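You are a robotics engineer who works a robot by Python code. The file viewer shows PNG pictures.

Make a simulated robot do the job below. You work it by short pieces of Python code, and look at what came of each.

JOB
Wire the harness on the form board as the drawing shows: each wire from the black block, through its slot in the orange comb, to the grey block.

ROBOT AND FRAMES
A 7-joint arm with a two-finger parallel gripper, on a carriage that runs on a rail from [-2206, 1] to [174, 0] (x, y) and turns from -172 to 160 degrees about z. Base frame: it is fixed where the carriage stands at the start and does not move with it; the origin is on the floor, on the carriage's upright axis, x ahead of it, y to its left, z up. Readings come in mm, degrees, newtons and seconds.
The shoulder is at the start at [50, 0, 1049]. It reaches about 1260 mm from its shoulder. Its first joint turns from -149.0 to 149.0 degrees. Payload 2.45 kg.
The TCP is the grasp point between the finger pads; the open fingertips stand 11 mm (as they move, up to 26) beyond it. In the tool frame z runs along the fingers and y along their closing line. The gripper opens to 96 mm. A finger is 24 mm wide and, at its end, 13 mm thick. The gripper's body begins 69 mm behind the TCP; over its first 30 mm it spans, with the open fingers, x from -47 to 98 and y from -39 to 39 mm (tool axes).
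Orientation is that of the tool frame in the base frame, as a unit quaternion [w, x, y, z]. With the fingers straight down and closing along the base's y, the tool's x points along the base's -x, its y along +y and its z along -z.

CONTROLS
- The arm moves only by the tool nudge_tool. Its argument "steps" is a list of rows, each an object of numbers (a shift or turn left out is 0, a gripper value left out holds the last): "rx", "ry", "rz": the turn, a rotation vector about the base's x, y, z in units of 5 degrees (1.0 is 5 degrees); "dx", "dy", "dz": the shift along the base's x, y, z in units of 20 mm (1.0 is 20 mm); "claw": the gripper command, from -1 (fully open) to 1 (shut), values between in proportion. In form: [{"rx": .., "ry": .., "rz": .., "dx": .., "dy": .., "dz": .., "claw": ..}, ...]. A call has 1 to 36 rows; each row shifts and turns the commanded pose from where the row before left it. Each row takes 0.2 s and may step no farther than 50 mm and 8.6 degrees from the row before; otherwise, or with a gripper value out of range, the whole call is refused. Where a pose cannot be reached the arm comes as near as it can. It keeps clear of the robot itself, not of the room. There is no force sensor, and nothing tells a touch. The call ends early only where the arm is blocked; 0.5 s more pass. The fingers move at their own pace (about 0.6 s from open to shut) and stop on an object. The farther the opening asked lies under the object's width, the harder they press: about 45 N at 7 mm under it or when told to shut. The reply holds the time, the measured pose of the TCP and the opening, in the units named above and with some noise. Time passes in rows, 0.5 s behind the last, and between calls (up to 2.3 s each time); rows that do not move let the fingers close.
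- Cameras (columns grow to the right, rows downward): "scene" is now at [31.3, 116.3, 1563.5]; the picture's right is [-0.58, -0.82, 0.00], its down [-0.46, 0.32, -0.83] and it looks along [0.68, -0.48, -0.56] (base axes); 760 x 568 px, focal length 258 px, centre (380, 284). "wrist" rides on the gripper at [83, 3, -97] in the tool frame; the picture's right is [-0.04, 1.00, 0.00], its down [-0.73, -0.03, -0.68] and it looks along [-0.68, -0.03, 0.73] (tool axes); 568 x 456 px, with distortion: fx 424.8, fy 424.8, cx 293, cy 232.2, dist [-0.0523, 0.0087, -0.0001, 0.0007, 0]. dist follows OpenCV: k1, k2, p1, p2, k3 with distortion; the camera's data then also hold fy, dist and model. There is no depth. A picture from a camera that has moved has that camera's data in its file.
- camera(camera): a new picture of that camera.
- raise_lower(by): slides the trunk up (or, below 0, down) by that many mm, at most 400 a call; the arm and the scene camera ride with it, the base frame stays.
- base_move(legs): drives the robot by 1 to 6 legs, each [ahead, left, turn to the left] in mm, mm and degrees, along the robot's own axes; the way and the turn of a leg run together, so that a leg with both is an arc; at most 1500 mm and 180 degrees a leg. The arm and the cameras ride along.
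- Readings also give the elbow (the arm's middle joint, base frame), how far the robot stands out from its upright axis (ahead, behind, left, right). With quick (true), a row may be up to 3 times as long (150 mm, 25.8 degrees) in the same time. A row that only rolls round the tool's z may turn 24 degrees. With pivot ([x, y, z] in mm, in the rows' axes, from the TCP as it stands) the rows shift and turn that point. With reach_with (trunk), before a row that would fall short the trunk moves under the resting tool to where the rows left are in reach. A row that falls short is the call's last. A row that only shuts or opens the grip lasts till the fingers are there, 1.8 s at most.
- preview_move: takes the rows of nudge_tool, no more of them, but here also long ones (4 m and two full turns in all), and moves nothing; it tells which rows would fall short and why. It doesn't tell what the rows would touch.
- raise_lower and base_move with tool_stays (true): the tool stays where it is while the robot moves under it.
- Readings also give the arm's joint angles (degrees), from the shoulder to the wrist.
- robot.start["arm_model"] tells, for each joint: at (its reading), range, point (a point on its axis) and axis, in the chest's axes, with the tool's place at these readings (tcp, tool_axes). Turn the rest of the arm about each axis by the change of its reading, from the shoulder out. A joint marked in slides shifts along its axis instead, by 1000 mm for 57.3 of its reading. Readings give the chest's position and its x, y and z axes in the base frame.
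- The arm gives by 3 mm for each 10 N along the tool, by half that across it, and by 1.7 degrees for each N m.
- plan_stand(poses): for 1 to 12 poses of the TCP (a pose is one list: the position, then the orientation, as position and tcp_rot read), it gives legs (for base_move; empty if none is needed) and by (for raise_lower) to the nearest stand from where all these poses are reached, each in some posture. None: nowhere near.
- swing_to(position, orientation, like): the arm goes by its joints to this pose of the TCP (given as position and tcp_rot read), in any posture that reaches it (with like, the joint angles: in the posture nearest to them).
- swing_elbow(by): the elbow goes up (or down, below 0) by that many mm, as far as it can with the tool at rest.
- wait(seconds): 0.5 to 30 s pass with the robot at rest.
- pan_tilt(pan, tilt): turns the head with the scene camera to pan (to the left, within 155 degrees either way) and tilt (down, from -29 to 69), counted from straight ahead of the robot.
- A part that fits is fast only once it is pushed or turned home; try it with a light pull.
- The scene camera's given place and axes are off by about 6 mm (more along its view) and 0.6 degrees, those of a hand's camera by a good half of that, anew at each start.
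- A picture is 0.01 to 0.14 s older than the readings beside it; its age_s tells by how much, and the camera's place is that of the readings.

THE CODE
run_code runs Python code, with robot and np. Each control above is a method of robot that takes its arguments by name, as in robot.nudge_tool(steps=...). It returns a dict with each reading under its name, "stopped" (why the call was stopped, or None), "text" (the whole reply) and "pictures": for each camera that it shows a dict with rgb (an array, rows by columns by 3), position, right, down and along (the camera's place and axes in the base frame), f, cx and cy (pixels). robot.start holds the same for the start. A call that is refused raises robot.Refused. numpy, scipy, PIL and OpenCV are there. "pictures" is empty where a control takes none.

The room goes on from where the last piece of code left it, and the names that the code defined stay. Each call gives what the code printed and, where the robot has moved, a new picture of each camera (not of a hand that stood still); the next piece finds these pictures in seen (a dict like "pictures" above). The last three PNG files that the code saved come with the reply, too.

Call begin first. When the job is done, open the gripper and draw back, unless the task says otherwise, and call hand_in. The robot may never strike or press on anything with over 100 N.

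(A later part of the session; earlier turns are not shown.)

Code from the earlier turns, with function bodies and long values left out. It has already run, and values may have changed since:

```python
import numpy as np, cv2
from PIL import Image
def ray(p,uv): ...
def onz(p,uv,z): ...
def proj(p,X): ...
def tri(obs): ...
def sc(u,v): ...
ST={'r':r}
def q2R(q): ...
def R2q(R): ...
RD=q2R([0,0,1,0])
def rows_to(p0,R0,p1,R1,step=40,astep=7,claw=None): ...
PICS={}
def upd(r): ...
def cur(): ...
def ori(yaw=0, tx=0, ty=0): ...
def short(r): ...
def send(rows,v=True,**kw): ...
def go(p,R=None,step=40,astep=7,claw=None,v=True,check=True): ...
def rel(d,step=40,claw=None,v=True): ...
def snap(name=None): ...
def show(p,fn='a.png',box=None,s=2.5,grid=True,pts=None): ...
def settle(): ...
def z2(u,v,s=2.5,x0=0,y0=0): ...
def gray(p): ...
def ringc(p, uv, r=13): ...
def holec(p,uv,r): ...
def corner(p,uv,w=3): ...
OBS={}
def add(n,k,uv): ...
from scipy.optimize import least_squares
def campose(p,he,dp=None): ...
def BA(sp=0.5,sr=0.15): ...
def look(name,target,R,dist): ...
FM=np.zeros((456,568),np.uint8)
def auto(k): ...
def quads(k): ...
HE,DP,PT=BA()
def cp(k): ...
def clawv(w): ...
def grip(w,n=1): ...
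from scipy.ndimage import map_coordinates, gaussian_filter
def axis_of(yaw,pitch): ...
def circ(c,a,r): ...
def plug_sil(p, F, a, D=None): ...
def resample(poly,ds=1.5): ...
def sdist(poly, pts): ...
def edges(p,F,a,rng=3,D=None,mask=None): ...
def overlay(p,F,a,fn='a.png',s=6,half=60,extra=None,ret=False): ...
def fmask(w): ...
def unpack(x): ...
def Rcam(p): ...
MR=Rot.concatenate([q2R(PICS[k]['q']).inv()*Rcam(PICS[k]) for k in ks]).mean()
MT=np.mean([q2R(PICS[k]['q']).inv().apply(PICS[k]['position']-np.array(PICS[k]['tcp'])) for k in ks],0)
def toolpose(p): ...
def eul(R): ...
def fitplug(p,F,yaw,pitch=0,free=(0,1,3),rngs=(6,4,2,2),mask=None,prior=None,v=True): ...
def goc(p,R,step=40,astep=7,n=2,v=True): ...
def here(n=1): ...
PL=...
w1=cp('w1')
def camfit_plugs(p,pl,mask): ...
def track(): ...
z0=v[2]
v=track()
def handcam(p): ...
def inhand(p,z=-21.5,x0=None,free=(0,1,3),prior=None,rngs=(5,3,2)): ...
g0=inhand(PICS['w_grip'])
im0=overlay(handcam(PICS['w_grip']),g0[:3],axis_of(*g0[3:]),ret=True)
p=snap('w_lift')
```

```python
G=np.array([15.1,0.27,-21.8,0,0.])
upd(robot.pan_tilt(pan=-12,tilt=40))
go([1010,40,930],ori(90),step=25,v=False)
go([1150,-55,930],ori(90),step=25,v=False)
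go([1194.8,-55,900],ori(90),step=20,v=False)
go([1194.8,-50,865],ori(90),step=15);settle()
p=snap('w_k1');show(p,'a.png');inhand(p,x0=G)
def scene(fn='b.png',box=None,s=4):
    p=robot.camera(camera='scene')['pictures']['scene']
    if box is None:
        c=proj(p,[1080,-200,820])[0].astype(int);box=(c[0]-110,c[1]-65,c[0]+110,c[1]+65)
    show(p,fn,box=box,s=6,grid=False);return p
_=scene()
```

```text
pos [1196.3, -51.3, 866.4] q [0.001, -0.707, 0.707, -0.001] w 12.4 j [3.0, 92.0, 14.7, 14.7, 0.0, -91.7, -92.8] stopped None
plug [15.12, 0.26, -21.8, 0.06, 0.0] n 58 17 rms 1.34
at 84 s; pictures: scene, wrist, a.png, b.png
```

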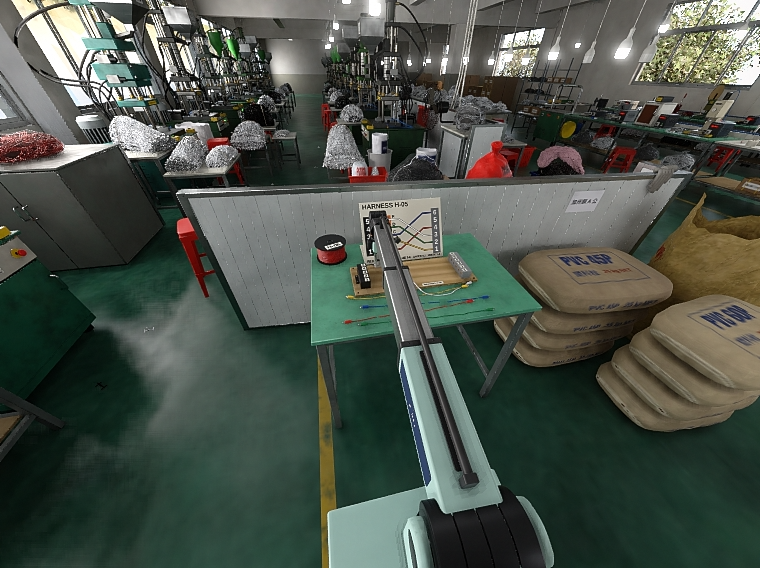

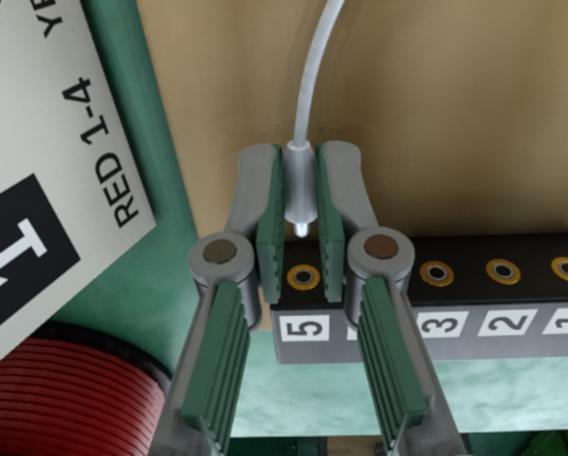

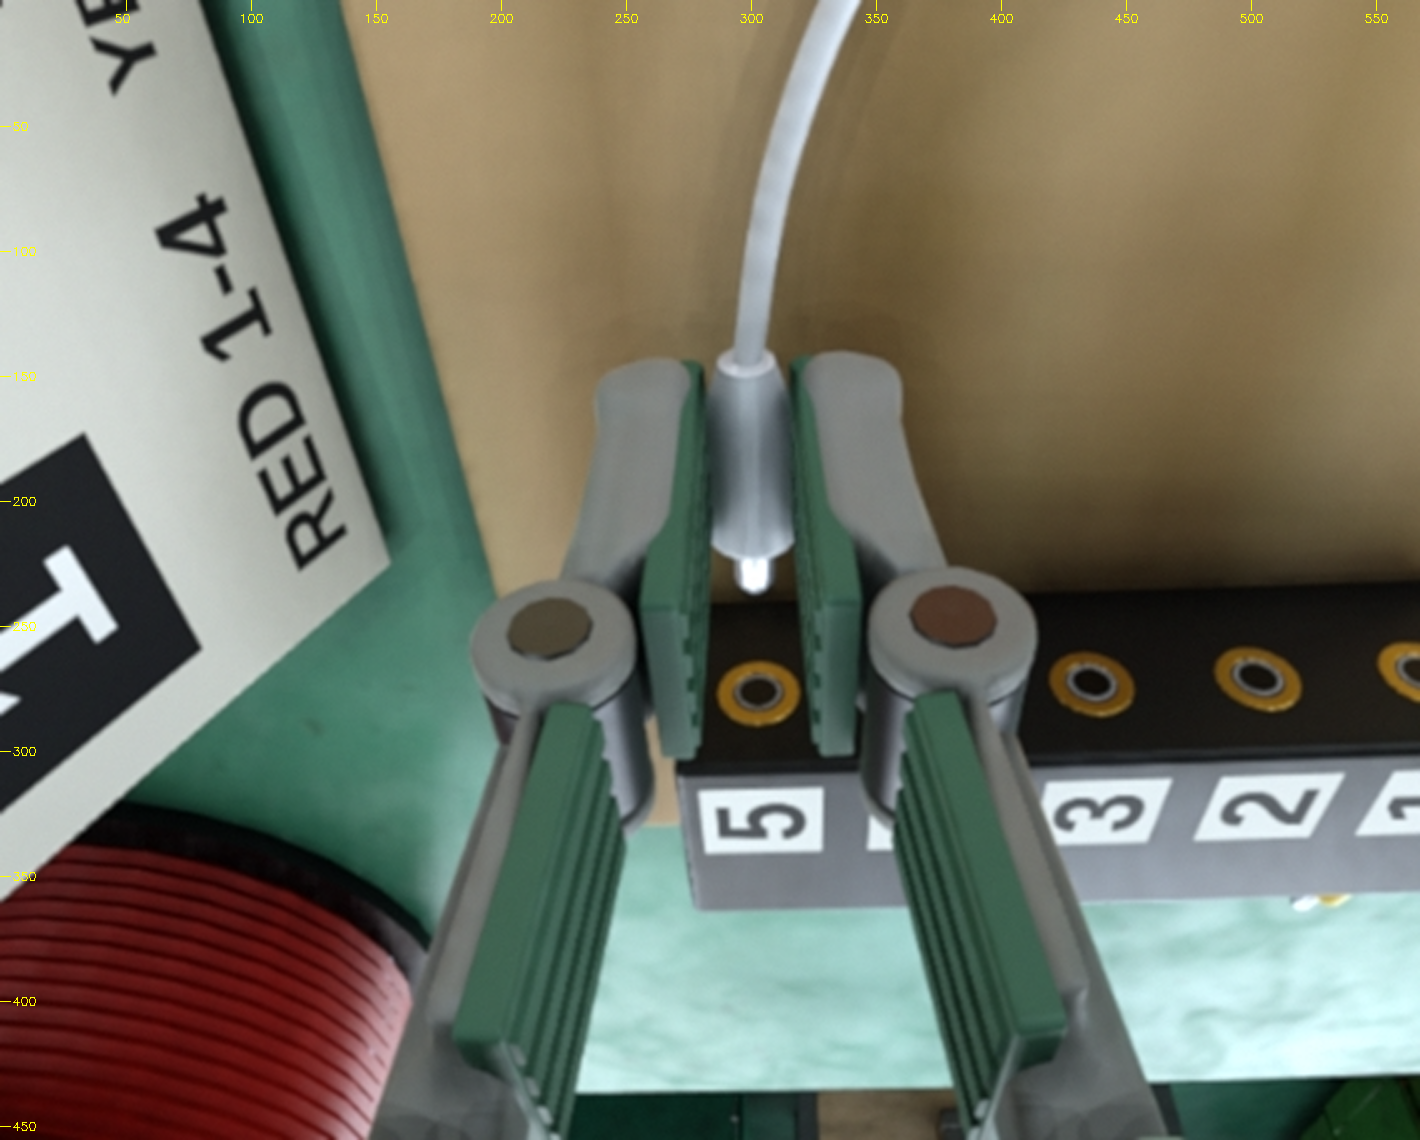

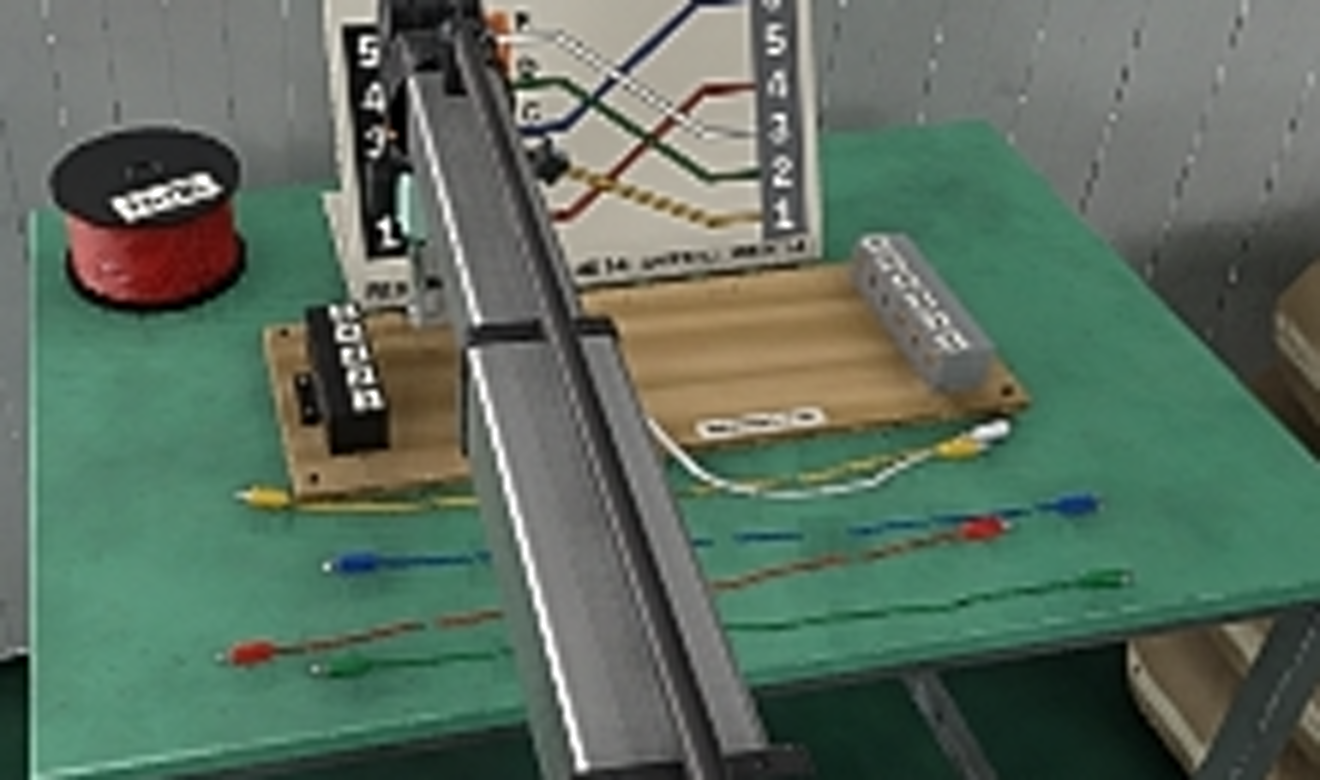

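```python
kl={5:[(483,751),(569,749),(496,797),(578,795)],4:[(599,748),(685,746),(607,794),(690,792)],3:[(716,745),(802,743),(720,792),(803,790)],2:[(833,743),(920,741),(833,790),(917,788)],1:[(951,740),(1038,738),(946,787),(1030,785)]}
gl={1:[(404,695),(491,692),(421,745),(505,742)],2:[(525,691),(615,689),(538,742),(622,740)],3:[(647,689),(738,686),(654,739),(739,737)],4:[(770,686),(861,683),(773,737),(858,734)],5:[(894,683),(985,680),(891,734),(977,731)],6:[(1018,679),(1110,676),(1010,731),(1097,728)]}
def cpd(k): return campose(PICS[k],HE,DP.get(k))
# height of the block tops from one label corner each
print(tri([(cpd('A2'),corner(PICS['A2'],z2(716,745))),(cpd('A1'),corner(PICS['A1'],z2(625,733)))]))
print(tri([(cpd('B2'),corner(PICS['B2'],z2(647,689))),(cpd('B1'),corner(PICS['B1'],z2(778,773)))]))
for nm_,tab,k0,others in (('k',kl,'A2',['A1','A3']),('g',gl,'B2',['B1','B3'])):
    for i in tab:
        for j,a in enumerate(tab[i]):
            c=corner(PICS[k0],z2(*a));X=onz(cpd(k0),c,854.3);n='%s%d_%d'%(nm_,i,j);add(n,k0,c)
            for k in others:
                u=proj(cpd(k),X)[0];c2=corner(PICS[k],u,2)
                if 1e-3<np.linalg.norm(c2-u)<2: add(n,k,c2)
            if len(OBS[n])>1: print(n,tri([(cpd(k),uv) for k,uv in OBS[n].items()])[0],X,len(OBS[n]))
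```

```text
(array([1148.6,   12.3,  851.4]), [array([ 0.2, -0.7]), array([-0.1,  0.5])])
(array([1115.6, -429.2,  853.9]), [array([ 0.4, -0.7]), array([-0.3,  0.5])])
k5_1 [1182.4   -0.   861.5] [1184.6    9.2  854.3] 2
k5_2 [1205.4   30.8  851.9] [1204.5   27.5  854.3] 3
k5_3 [1184.8   29.3  852.8] [1184.4   27.5  854.3] 3
k4_0 [1177.7   16.4  848.3] [1176.4    9.3  854.3] 2
k4_1 [1155.9    1.6  860. ] [1156.7    9.1  854.3] 2
k4_2 [1176.7   29.5  852.9] [1176.3   27.7  854.3] 3
k4_3 [1156.5   29.3  852.9] [1156.3   27.6  854.3] 3
k3_0 [1148.7   15.   849.4] [1148.5    9.3  854.3] 2
k3_1 [1128.8    6.   856.5] [1128.7    9.1  854.3] 2
k3_2 [1148.6   28.9  853.3] [1148.6   27.7  854.3] 3
k3_3 [1128.6   30.2  852.4] [1128.5   27.6  854.3] 3
k2_0 [1120.1   11.8  851.8] [1120.4    8.8  854.3] 2
k2_1 [1101.     8.3  854.5] [1101.     8.6  854.3] 2
k2_2 [1120.6   29.6  852.7] [1120.6   27.6  854.3] 3
k2_3 [1100.4   29.2  853. ] [1100.5   27.5  854.3] 3
k1_0 [1091.2   13.1  850.6] [1092.3    8.7  854.3] 2
k1_1 [1073.7    6.2  856. ] [1073.     8.4  854.3] 2
k1_2 [1092.3   29.6  852.7] [1092.6   27.3  854.3] 3
k1_3 [1072.5   27.7  854. ] [1072.3   27.4  854.3] 3
g1_0 [1059.7 -430.1  853.6] [1059.6 -429.4  854.3] 3
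g1_1 [1079.3 -429.5  854.1] [1079.4 -429.2  854.3] 3
g1_2 [1060.1 -446.3  855.1] [1059.7 -447.3  854.3] 2
g1_3 [1079.3 -448.1  853.5] [1079.5 -447.2  854.3] 3
g2_0 [1087.4 -430.1  853.6] [1087.4 -429.4  854.3] 3
g2_1 [1107.3 -429.3  854.3] [1107.3 -429.2  854.3] 3
g2_2 [1087.5 -447.1  854.3] [1087.5 -447.1  854.3] 2
g2_3 [1107.3 -448.1  853.4] [1107.4 -447.1  854.3] 3
g3_0 [1115.3 -429.9  853.9] [1115.3 -429.3  854.3] 3
g3_1 [1135.3 -428.9  854.6] [1135.3 -429.2  854.3] 3
g3_2 [1115.4 -446.5  854.6] [1115.3 -447.   854.3] 2
g3_3 [1135.3 -448.6  853.1] [1135.3 -447.1  854.3] 3
g4_0 [1143.2 -428.7  854.7] [1143.2 -429.   854.3] 3
g4_1 [1163.1 -428.7  854.7] [1163.1 -429.1  854.3] 3
g4_2 [1143.4 -448.2  853.4] [1143.3 -447.2  854.3] 3
g4_3 [1163.1 -447.5  853.9] [1163.2 -447.1  854.3] 3
g5_0 [1171.  -428.5  854.9] [1171.1 -429.2  854.3] 2
g5_1 [1190.9 -428.5  854.8] [1191.1 -429.1  854.3] 3
g5_2 [1171.5 -448.   853.5] [1171.1 -446.9  854.3] 3
g5_3 [1191.2 -448.1  853.5] [1191.  -447.1  854.3] 3
g6_0 [1198.8 -428.2  855. ] [1199.1 -429.   854.3] 2
g6_1 [1218.9 -428.8  854.6] [1219.  -429.   854.3] 3
g6_2 [1199.4 -448.1  853.4] [1199.1 -446.8  854.3] 3
g6_3 [1219.8 -448.4  853. ] [1219.2 -446.8  854.3] 3
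at 84 s; pictures: none, as the robot has not moved
```

```python
BLK={'K':dict(x0=1082.35,y=5.5,z=837.0,n=5,s=+1),'G':dict(x0=1069.3,y=-424.4,z=837.4,n=6,s=-1)}
BP=dict(a=4.0,h=16.3,r=7.0,lw=10.,ll=18.)
def sock(b,i): B=BLK[b];return np.array([B['x0']+28*(i-1),B['y'],B['z']])
def labpts(b,P=None):
    P=P or BP;B=BLK[b]
    return np.array([sock(b,i)+[sx*P['lw'],B['s']*(P['a']+d*P['ll']),P['h']] for i in range(1,B['n']+1) for sx in (-1,1) for d in (0,1)])
TR=np.linspace(0,2*np.pi,36,endpoint=False)
def ringpts(b,i,r,th=TR): return sock(b,i)+r*np.stack([np.cos(th),0*th,np.sin(th)],1)
def hmask(w):
    if w>60: return FM
    m=np.zeros((456,568),np.uint8);d=(w-12)*1.7;d2=(w-12)*2.4
    L=np.array([(234-d,139),(285-d,139),(287-d,225),(283-d,306),(265-d2,335),(228-d2,456),(140-d2,456),(184-d2,280),(184-d2,245),(220-d2,225)],float)
    R=np.array([(313+d,136),(364+d,136),(380+d2,222),(418+d2,240),(418+d2,275),(470+d2,456),(380+d2,456),(343+d2,330),(322+d,305),(314+d,225)],float)
    cv2.fillPoly(m,[L.astype(int),R.astype(int)],1);return m
def feats(q,b,mask,rng=3,P=None):
    P=P or BP;im=q['rgb'].astype(np.float32);o=(im[...,0]-im[...,2])
    inb=lambda u:(u[:,0]>5)&(u[:,0]<562)&(u[:,1]>5)&(u[:,1]<450)
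    R=[]
    for i in range(1,BLK[b]['n']+1):
        U=proj(q,ringpts(b,i,P['r']));T=proj(q,ringpts(b,i,P['r'],TR+.01))-U;N=np.stack([T[:,1],-T[:,0]],1);N/=np.linalg.norm(N,axis=1)[:,None]
        if ((U-U.mean(0))*N).sum()<0:N=-N
        ok=inb(U);ok[ok]=mask[U[ok,1].astype(int),U[ok,0].astype(int)]==0
        t=np.arange(-rng-1,rng+1.01,.25);S=U[:,None]+N[:,None]*t[None,:,None]
        V=map_coordinates(o,[S[...,1],S[...,0]],order=1,mode='nearest');Gd=V[:,:-8]-V[:,8:];j=Gd.argmax(1)
        ok&=(j>0)&(j<Gd.shape[1]-1)&(Gd.max(1)>18)
        if ok.sum()>=8: R.append((i,TR[ok],(U+N*t[4:-4][j][:,None])[ok],N[ok]))
    L=labpts(b,P);U=proj(q,L);ok=inb(U);C=[];md=cv2.dilate(mask,np.ones((7,7),np.uint8))
    for j in np.where(ok)[0]:
        if md[int(U[j,1]),int(U[j,0])]:continue
        c=corner(q,U[j])
        if 1e-3<np.linalg.norm(c-U[j])<min(rng,2.9):C.append((j,c))
    return R,C
def fres(q,b,Fe,P=None):
    P=P or BP;R,C=Fe;res=[((proj(q,ringpts(b,i,P['r'],th))-U)*N).sum(1)/1.0 for i,th,U,N in R]
    if C: res.append(((proj(q,labpts(b,P)[[j for j,c in C]])-np.array([c for j,c in C]))/.5).ravel())
    return np.concatenate(res) if res else np.zeros(0)
def corr(p,d):
    # correction d: shift and small turn about the camera's place
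    return campose(p,HE,d)
def locate(p,b,held=True,v=True,d0=None):
    mask=hmask(p['w']).copy()
    if held: mask[:243,280:322]=1
    d=np.zeros(6) if d0 is None else d0.copy()
    for rng in (6,3,2,2):
        Fe=feats(corr(p,d),b,mask,rng)
        s=least_squares(lambda d:np.r_[fres(corr(p,d),b,Fe),d[:3]/1.5,d[3:]/.15],d,loss='soft_l1');d=s.x
    q=corr(p,d);t,R=toolpose(campose(p,np.zeros(6),d))
    if v: print('loc',np.round(d,2).tolist(),'rings',[(r[0],len(r[1])) for r in Fe[0]],'corners',len(Fe[1]),'rms %.2f'%np.sqrt(np.mean(s.fun**2)))
    return t,R,q,d,Fe
VV=[('A1','K'),('A2','K'),('A3','K'),('w_k1','K'),('B1','G'),('B2','G'),('B3','G')]
for it in range(2):
    LL=[locate(PICS[k],b,held=(k=='w_k1')) for k,b in VV];pk=list(BP)
    def f(x):
        P=dict(zip(pk,x[:5]));D=x[5:].reshape(-1,6)
        return np.concatenate([np.r_[fres(corr(PICS[k],D[j]),b,LL[j][4],P),D[j,:3]/1.,D[j,3:]/.12] for j,(k,b) in enumerate(VV)])
    s=least_squares(f,np.r_[[BP[k] for k in pk],np.concatenate([l[3] for l in LL])],loss='soft_l1');BP=dict(zip(pk,s.x[:5]));print(BP)
t,R,q,d,Fe=locate(PICS['w_k1'],'K');print(t,eul(R))
show(q,'a.png',box=(240,200,568,380),s=4,pts=np.vstack([proj(q,labpts('K'))]+[proj(q,ringpts('K',i,BP['r'],TR[::9])) for i in range(1,6)]))
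```

```text
loc [0.01, 0.96, -0.24, 0.05, -0.02, -0.0] rings [(1, 36), (2, 36), (3, 36), (4, 36), (5, 36)] corners 20 rms 0.66
loc [-0.16, 0.85, -1.52, 0.02, 0.04, -0.08] rings [(1, 36), (2, 36), (3, 36), (4, 36), (5, 36)] corners 20 rms 0.56
loc [0.11, -0.17, 0.13, -0.0, -0.01, -0.01] rings [(1, 36), (2, 36), (3, 36), (4, 36), (5, 36)] corners 8 rms 0.39
loc [-0.18, -0.26, -1.06, 0.04, -0.02, 0.02] rings [(1, 14), (2, 36), (3, 36), (5, 33)] corners 10 rms 0.75
loc [0.35, 0.9, 0.03, 0.0, -0.1, -0.03] rings [(1, 36), (2, 36), (3, 36), (4, 36), (5, 36), (6, 36)] corners 21 rms 0.46
loc [0.25, 0.43, 0.07, -0.0, -0.01, -0.07] rings [(1, 36), (2, 36), (3, 36), (4, 36), (5, 36), (6, 36)] corners 24 rms 0.70
loc [0.11, 0.33, -1.74, 0.07, -0.01, -0.01] rings [(1, 36), (2, 36), (3, 36), (4, 36), (5, 36), (6, 36)] corners 14 rms 0.65
{'a': np.float64(4.900472669028964), 'h': np.float64(16.162074898442246), 'r': np.float64(7.01853153404774), 'lw': np.float64(9.902513716589116), 'll': np.float64(18.212734913196183)}
loc [0.05, 0.91, -0.03, 0.06, -0.01, 0.01] rings [(1, 36), (2, 36), (3, 36), (4, 36), (5, 36)] corners 20 rms 0.63
loc [-0.18, 1.01, -1.29, -0.01, 0.03, -0.08] rings [(1, 36), (2, 36), (3, 36), (4, 36), (5, 36)] corners 20 rms 0.40
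loc [0.16, -0.38, 0.02, 0.04, -0.01, -0.0] rings [(1, 36), (2, 36), (3, 36), (4, 36), (5, 36)] corners 8 rms 0.35
loc [-0.2, -0.12, -1.02, 0.0, 0.02, -0.05] rings [(1, 14), (2, 36), (3, 36), (5, 33)] corners 10 rms 0.31
loc [0.4, 0.99, 0.26, -0.0, -0.09, -0.04] rings [(1, 36), (2, 36), (3, 36), (4, 36), (5, 36), (6, 36)] corners 21 rms 0.45
loc [0.26, 0.15, 0.17, 0.02, -0.02, -0.07] rings [(1, 36), (2, 36), (3, 36), (4, 36), (5, 36), (6, 36)] corners 24 rms 0.48
loc [0.16, 0.34, -1.85, 0.05, -0.0, -0.01] rings [(1, 36), (2, 36), (3, 36), (4, 36), (5, 36), (6, 36)] corners 15 rms 0.66
{'a': np.float64(4.8995190478656925), 'h': np.float64(16.17586001840147), 'r': np.float64(7.021093206651489), 'lw': np.float64(9.900344392684001), 'll': np.float64(18.203670009335184)}
loc [-0.2, -0.14, -1.01, 0.0, 0.02, -0.05] rings [(1, 14), (2, 36), (3, 36), (5, 33)] corners 10 rms 0.31
[1194.3  -49.4  864.4] [89.86, -0.09, -0.22]
at 84 s; pictures: a.png
```

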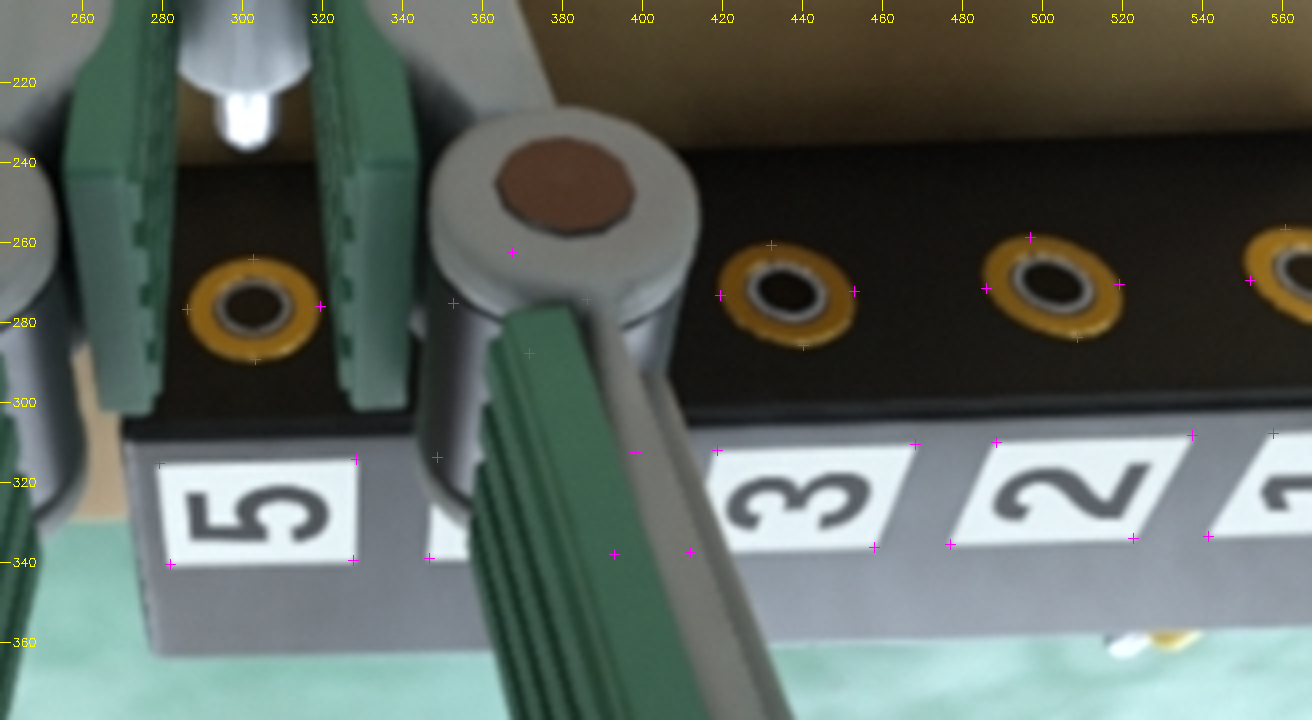

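```python
def plugF(t,R): return t+(R*RD.inv()).apply(G[:3])
def state(b,i,v=True,held=True):
    p=snap();t,R,q,d,Fe=locate(p,b,v=False,held=held);F=plugF(t,R);e=F-sock(b,i)
    ax=(R*RD.inv()).apply(axis_of(G[3],G[4]))
    if v: print('F-sock',np.round(e,2).tolist(),'axis',np.round(ax,3).tolist(),'nf',len(Fe[0]),len(Fe[1]),'d',d[:3],'w',ST['r']['grip_width'])
    return e,t,R,p
def servo(b,i,gap,Rw,n=4,tol=0.35,dz=0):
    s=BLK[b]['s']
    for k in range(n):
        e,t,R,p=state(b,i)
        want=np.array([0,-s*gap,dz]);dR=(Rw*R.inv())
        if np.abs(e-want)[[0,2]].max()<tol and abs(e[1]-want[1])<1 and dR.magnitude()<np.radians(.5): return e,t,R,p
        if dR.magnitude()<np.radians(.4): Rt=R
        else: Rt=Rw
        tt=sock(b,i)+want-(Rt*RD.inv()).apply(G[:3])
        send(rows_to(t,R,tt,Rt,step=6,astep=3),v=False)
    return state(b,i)
e,t,R,p=servo('K',5,13,ori(90))
show(p,'a.png',box=(220,120,400,320),s=5)
```

```text
F-sock [-0.23, -39.8, 5.54] axis [0.003, 1.0, -0.002] nf 4 10 d [-0.2 -0.1 -1. ] w 12.4
F-sock [-0.45, -13.22, 0.77] axis [0.003, 1.0, -0.0] nf 3 6 d [-0.2  0.3 -0.7] w 12.4
F-sock [0.49, -13.6, -0.15] axis [0.003, 1.0, -0.002] nf 3 6 d [-0.1  0.5 -0.7] w 12.4
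F-sock [-0.27, -12.46, -0.05] axis [0.003, 1.0, 0.0] nf 3 6 d [ 0.6  0.5 -1. ] w 12.4
at 93 s; pictures: scene, wrist, a.png
```

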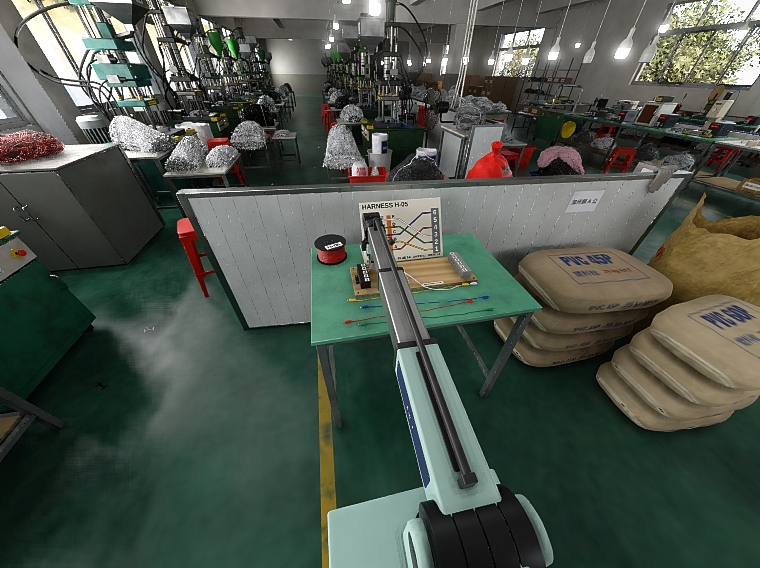

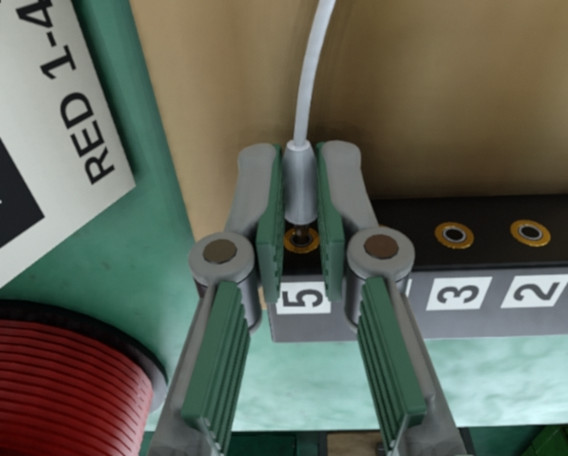

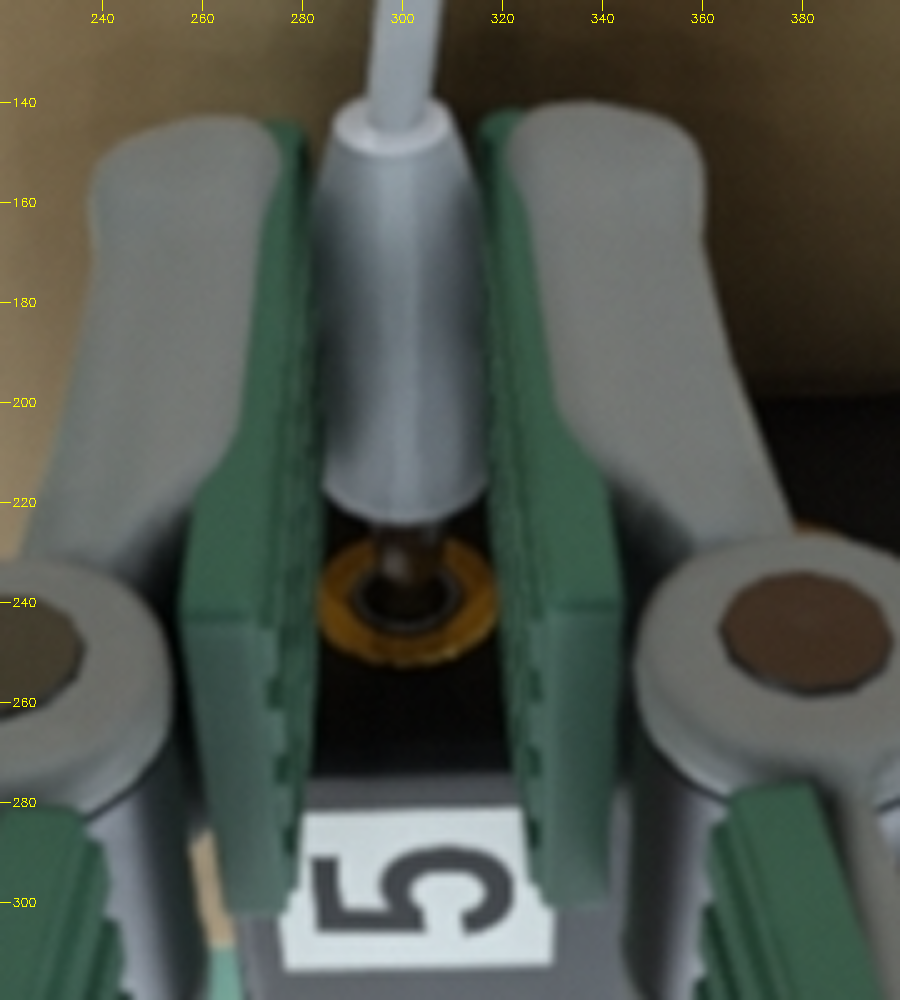

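```python
def crop(p,box=(240,120,360,300),s=4):
    x0,y0,x1,y1=box;return cv2.resize(np.ascontiguousarray(p['rgb'][y0:y1,x0:x1]),None,fx=s,fy=s,interpolation=cv2.INTER_CUBIC)
ims=[];y0=e[1];cmd=0
for k in range(6):
    rel([0,2,0],step=1,v=False);cmd+=2;e,t,R,p=state('K',5);ims.append(crop(p,s=3));lag=y0+cmd-e[1];print('  lag',round(lag,1))
    if lag>2.5:break
Image.fromarray(np.hstack(ims)).save('a.png')
```

```text
F-sock [0.13, -10.38, -0.23] axis [0.004, 1.0, -0.001] nf 3 6 d [ 0.   0.3 -0.6] w 12.4
  lag -0.1
F-sock [-0.06, -8.7, -1.1] axis [0.004, 1.0, -0.003] nf 4 6 d [-0.5  0.3 -0.9] w 12.4
  lag 0.2
F-sock [-0.14, -7.14, -1.2] axis [0.005, 1.0, -0.003] nf 3 6 d [-0.2 -0.3 -0.5] w 12.4
  lag 0.7
F-sock [-0.14, -6.47, -1.29] axis [0.004, 1.0, -0.005] nf 3 6 d [-0.2  0.  -1.1] w 12.4
  lag 2.0
F-sock [-0.08, -5.08, -1.2] axis [0.005, 1.0, -0.007] nf 3 6 d [-0.1 -0.9 -1.5] w 12.4
  lag 2.6
at 104 s; pictures: scene, wrist, a.png
```

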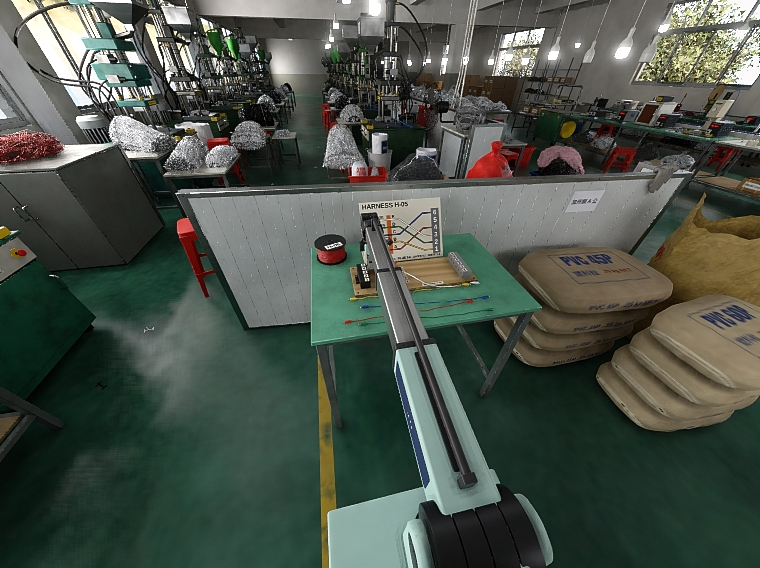

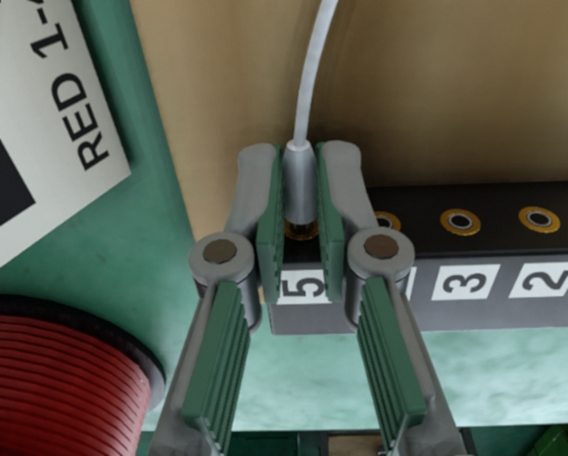

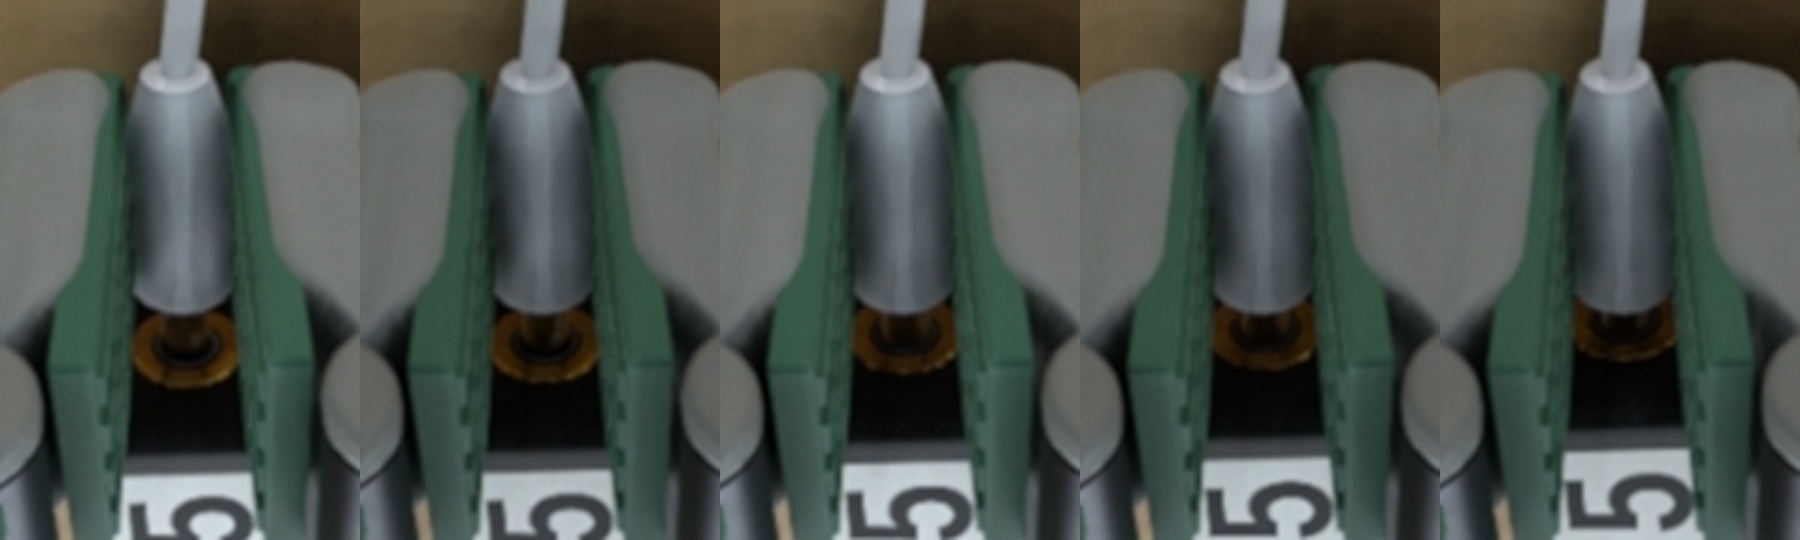

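```python
ims=[];prev=e[1]
for k in range(5):
    rel([0,1.5,0.3 if k==0 else 0],step=1,v=False);cmd+=1.5;e,t,R,p=state('K',5);ims.append(crop(p,s=3));lag=y0+cmd-e[1];print('  lag',round(lag,1))
    if lag>5.5:break
Image.fromarray(np.hstack(ims)).save('a.png')
```

```text
F-sock [-0.12, -4.6, -1.22] axis [0.006, 1.0, -0.007] nf 3 6 d [-0.8 -0.2 -1.8] w 12.4
  lag 3.6
F-sock [-0.2, -3.84, -1.3] axis [0.006, 1.0, -0.009] nf 3 6 d [-0.6  0.6 -1.1] w 12.4
  lag 4.4
F-sock [-0.16, -3.16, -1.33] axis [0.006, 1.0, -0.012] nf 3 6 d [-0.4  0.6  0.2] w 12.4
  lag 5.2
F-sock [-0.12, -0.23, -1.36] axis [0.005, 1.0, -0.009] nf 3 6 d [-1.   0.9 -1.2] w 12.4
  lag 3.8
F-sock [-0.21, 0.86, -1.5] axis [0.006, 1.0, -0.009] nf 3 6 d [ 0.   0.2 -1.5] w 12.4
  lag 4.2
at 114 s; pictures: scene, wrist, a.png
```

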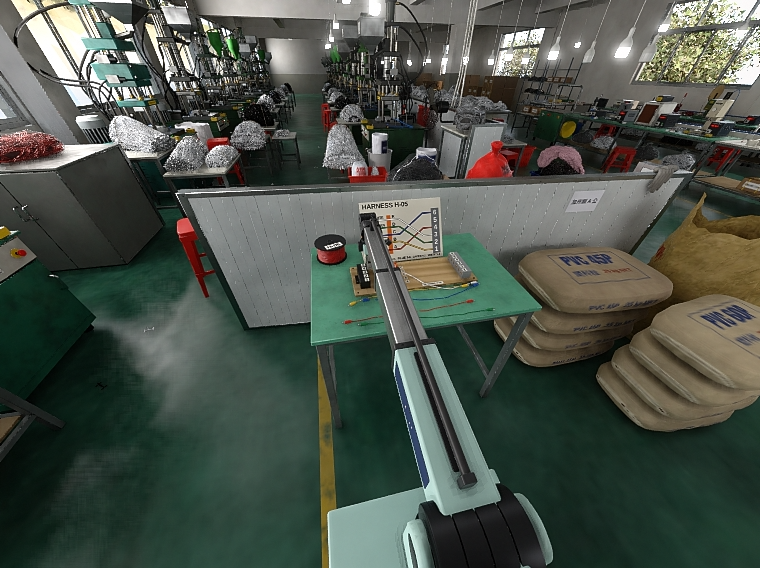

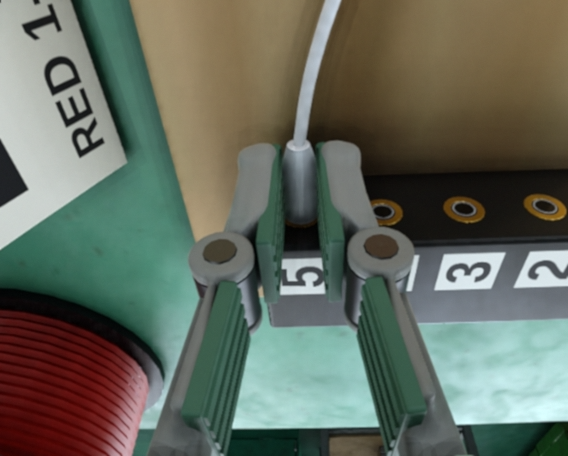

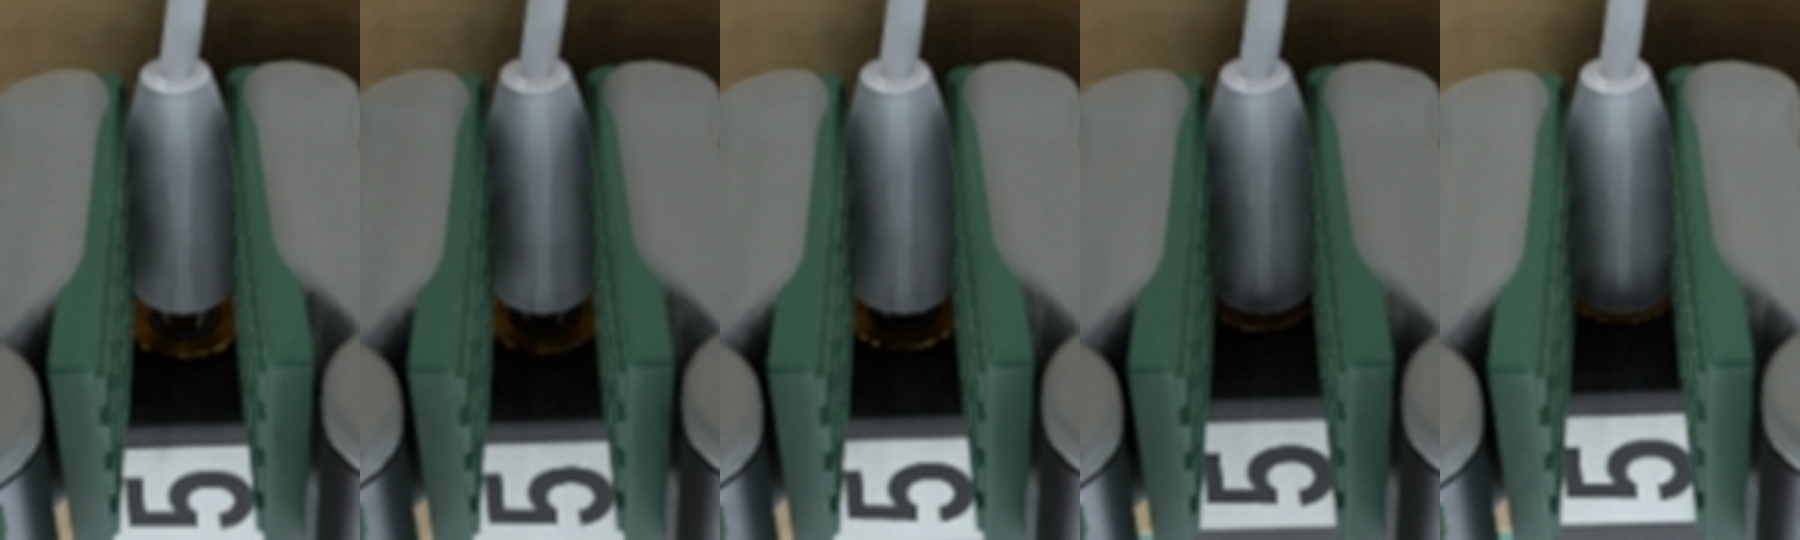

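```python
rel([0,1.0,0],step=1,v=False);cmd+=1;e,t,R,p=state('K',5);print('lag',y0+cmd-e[1])
_=scene('a.png')
rel([0,-5,0],step=1,v=False);cmd-=5;e,t,R,p=state('K',5);print('lag',y0+cmd-e[1])
upd(robot.wait(seconds=2))
_=scene('b.png')
```

```text
F-sock [-0.21, 0.83, -1.48] axis [0.007, 1.0, -0.01] nf 3 6 d [-0.   0.1 -1.4] w 12.4
lag 5.217386462827378
F-sock [-0.17, 0.83, -1.49] axis [0.004, 1.0, -0.005] nf 3 6 d [-0.5 -0.3 -1.5] w 12.4
lag 0.21671292152298527
at 124 s; pictures: scene, wrist, a.png, b.png
```

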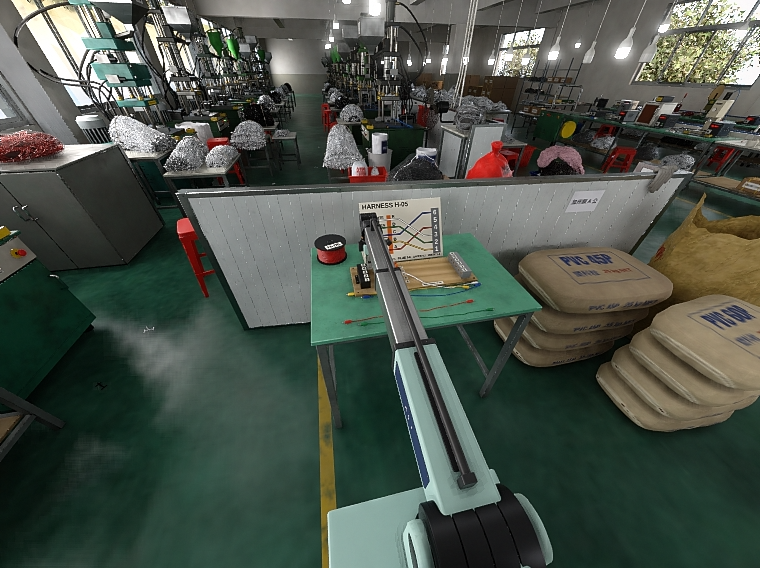

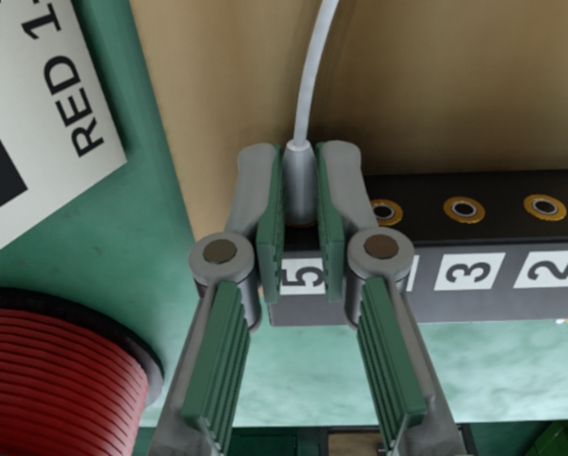

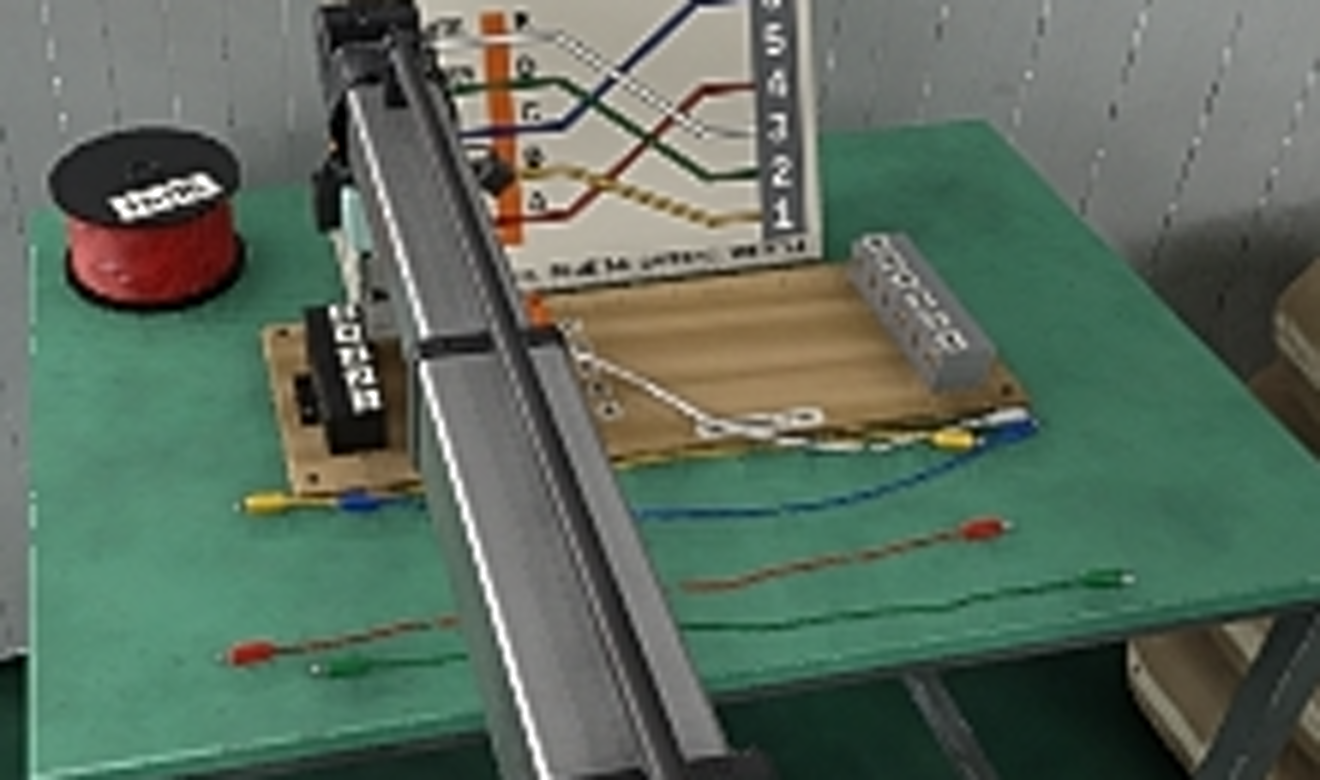

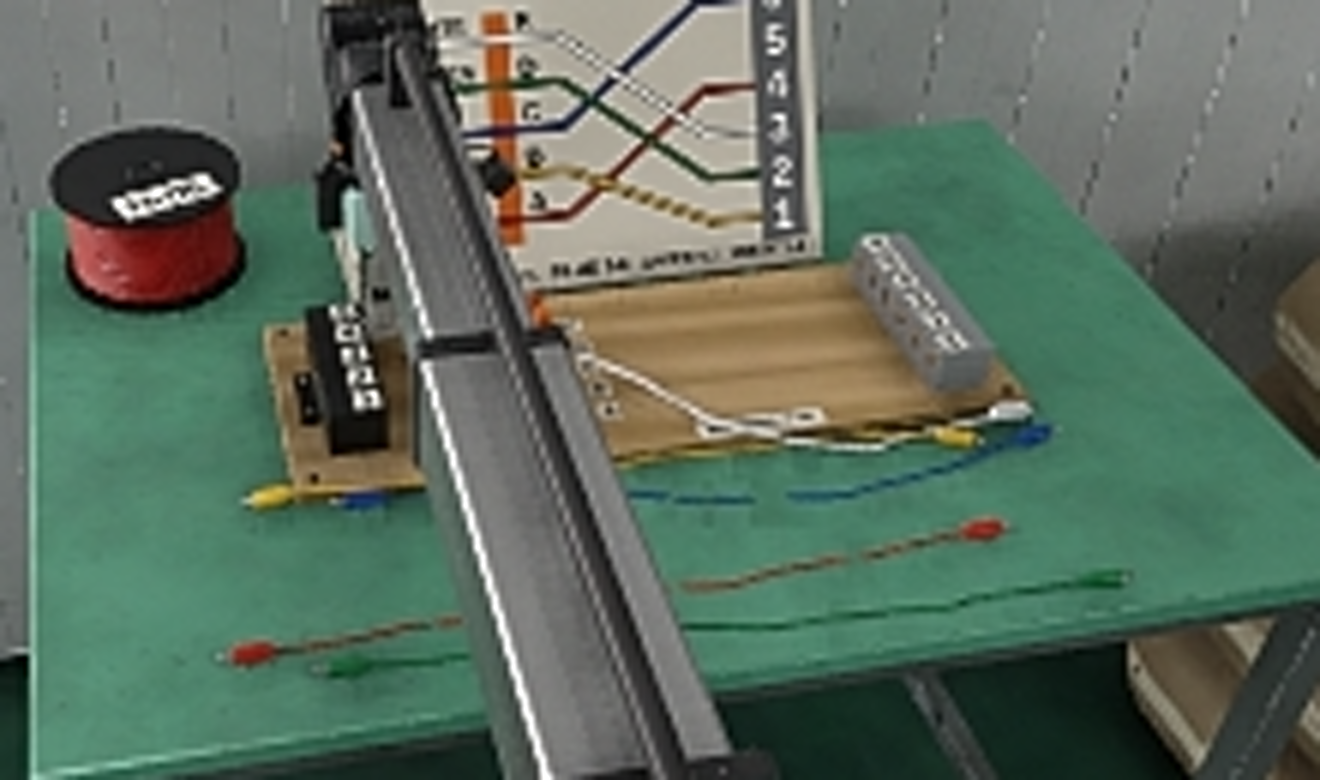

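```python
rel([0,-2,0],step=1,v=False);e,t,R,p=state('K',5)
send([dict(dy=1.8/20),dict(claw=clawv(19))],v=False);short(ST['r'])
p=snap('w_rel');im0=crop(p)
rel([0,0,14],step=7,v=False);p=snap('w_rel2');im1=crop(p)
rel([0,-20,40],step=20)
p=snap('w_rel3');Image.fromarray(np.hstack([im0,im1,crop(p)])).save('a.png')
_=scene()
```

```text
F-sock [-0.14, 0.75, -1.43] axis [0.003, 1.0, -0.001] nf 3 6 d [ 0.3  1.7 -1.6] w 12.4
pos [1195.6, -9.6, 859.9] q [-0.002, -0.707, 0.708, 0.003] w 19.4 j [0.6, 91.6, 14.7, 14.8, 0.1, -91.9, -90.4] stopped None
pos [1195.2, -28.9, 913.6] q [-0.002, -0.707, 0.708, 0.003] w 19.4 j [1.7, 94.8, 14.8, 14.8, 0.1, -95.0, -91.6] stopped None
at 135 s; pictures: scene, wrist, a.png, b.png
```

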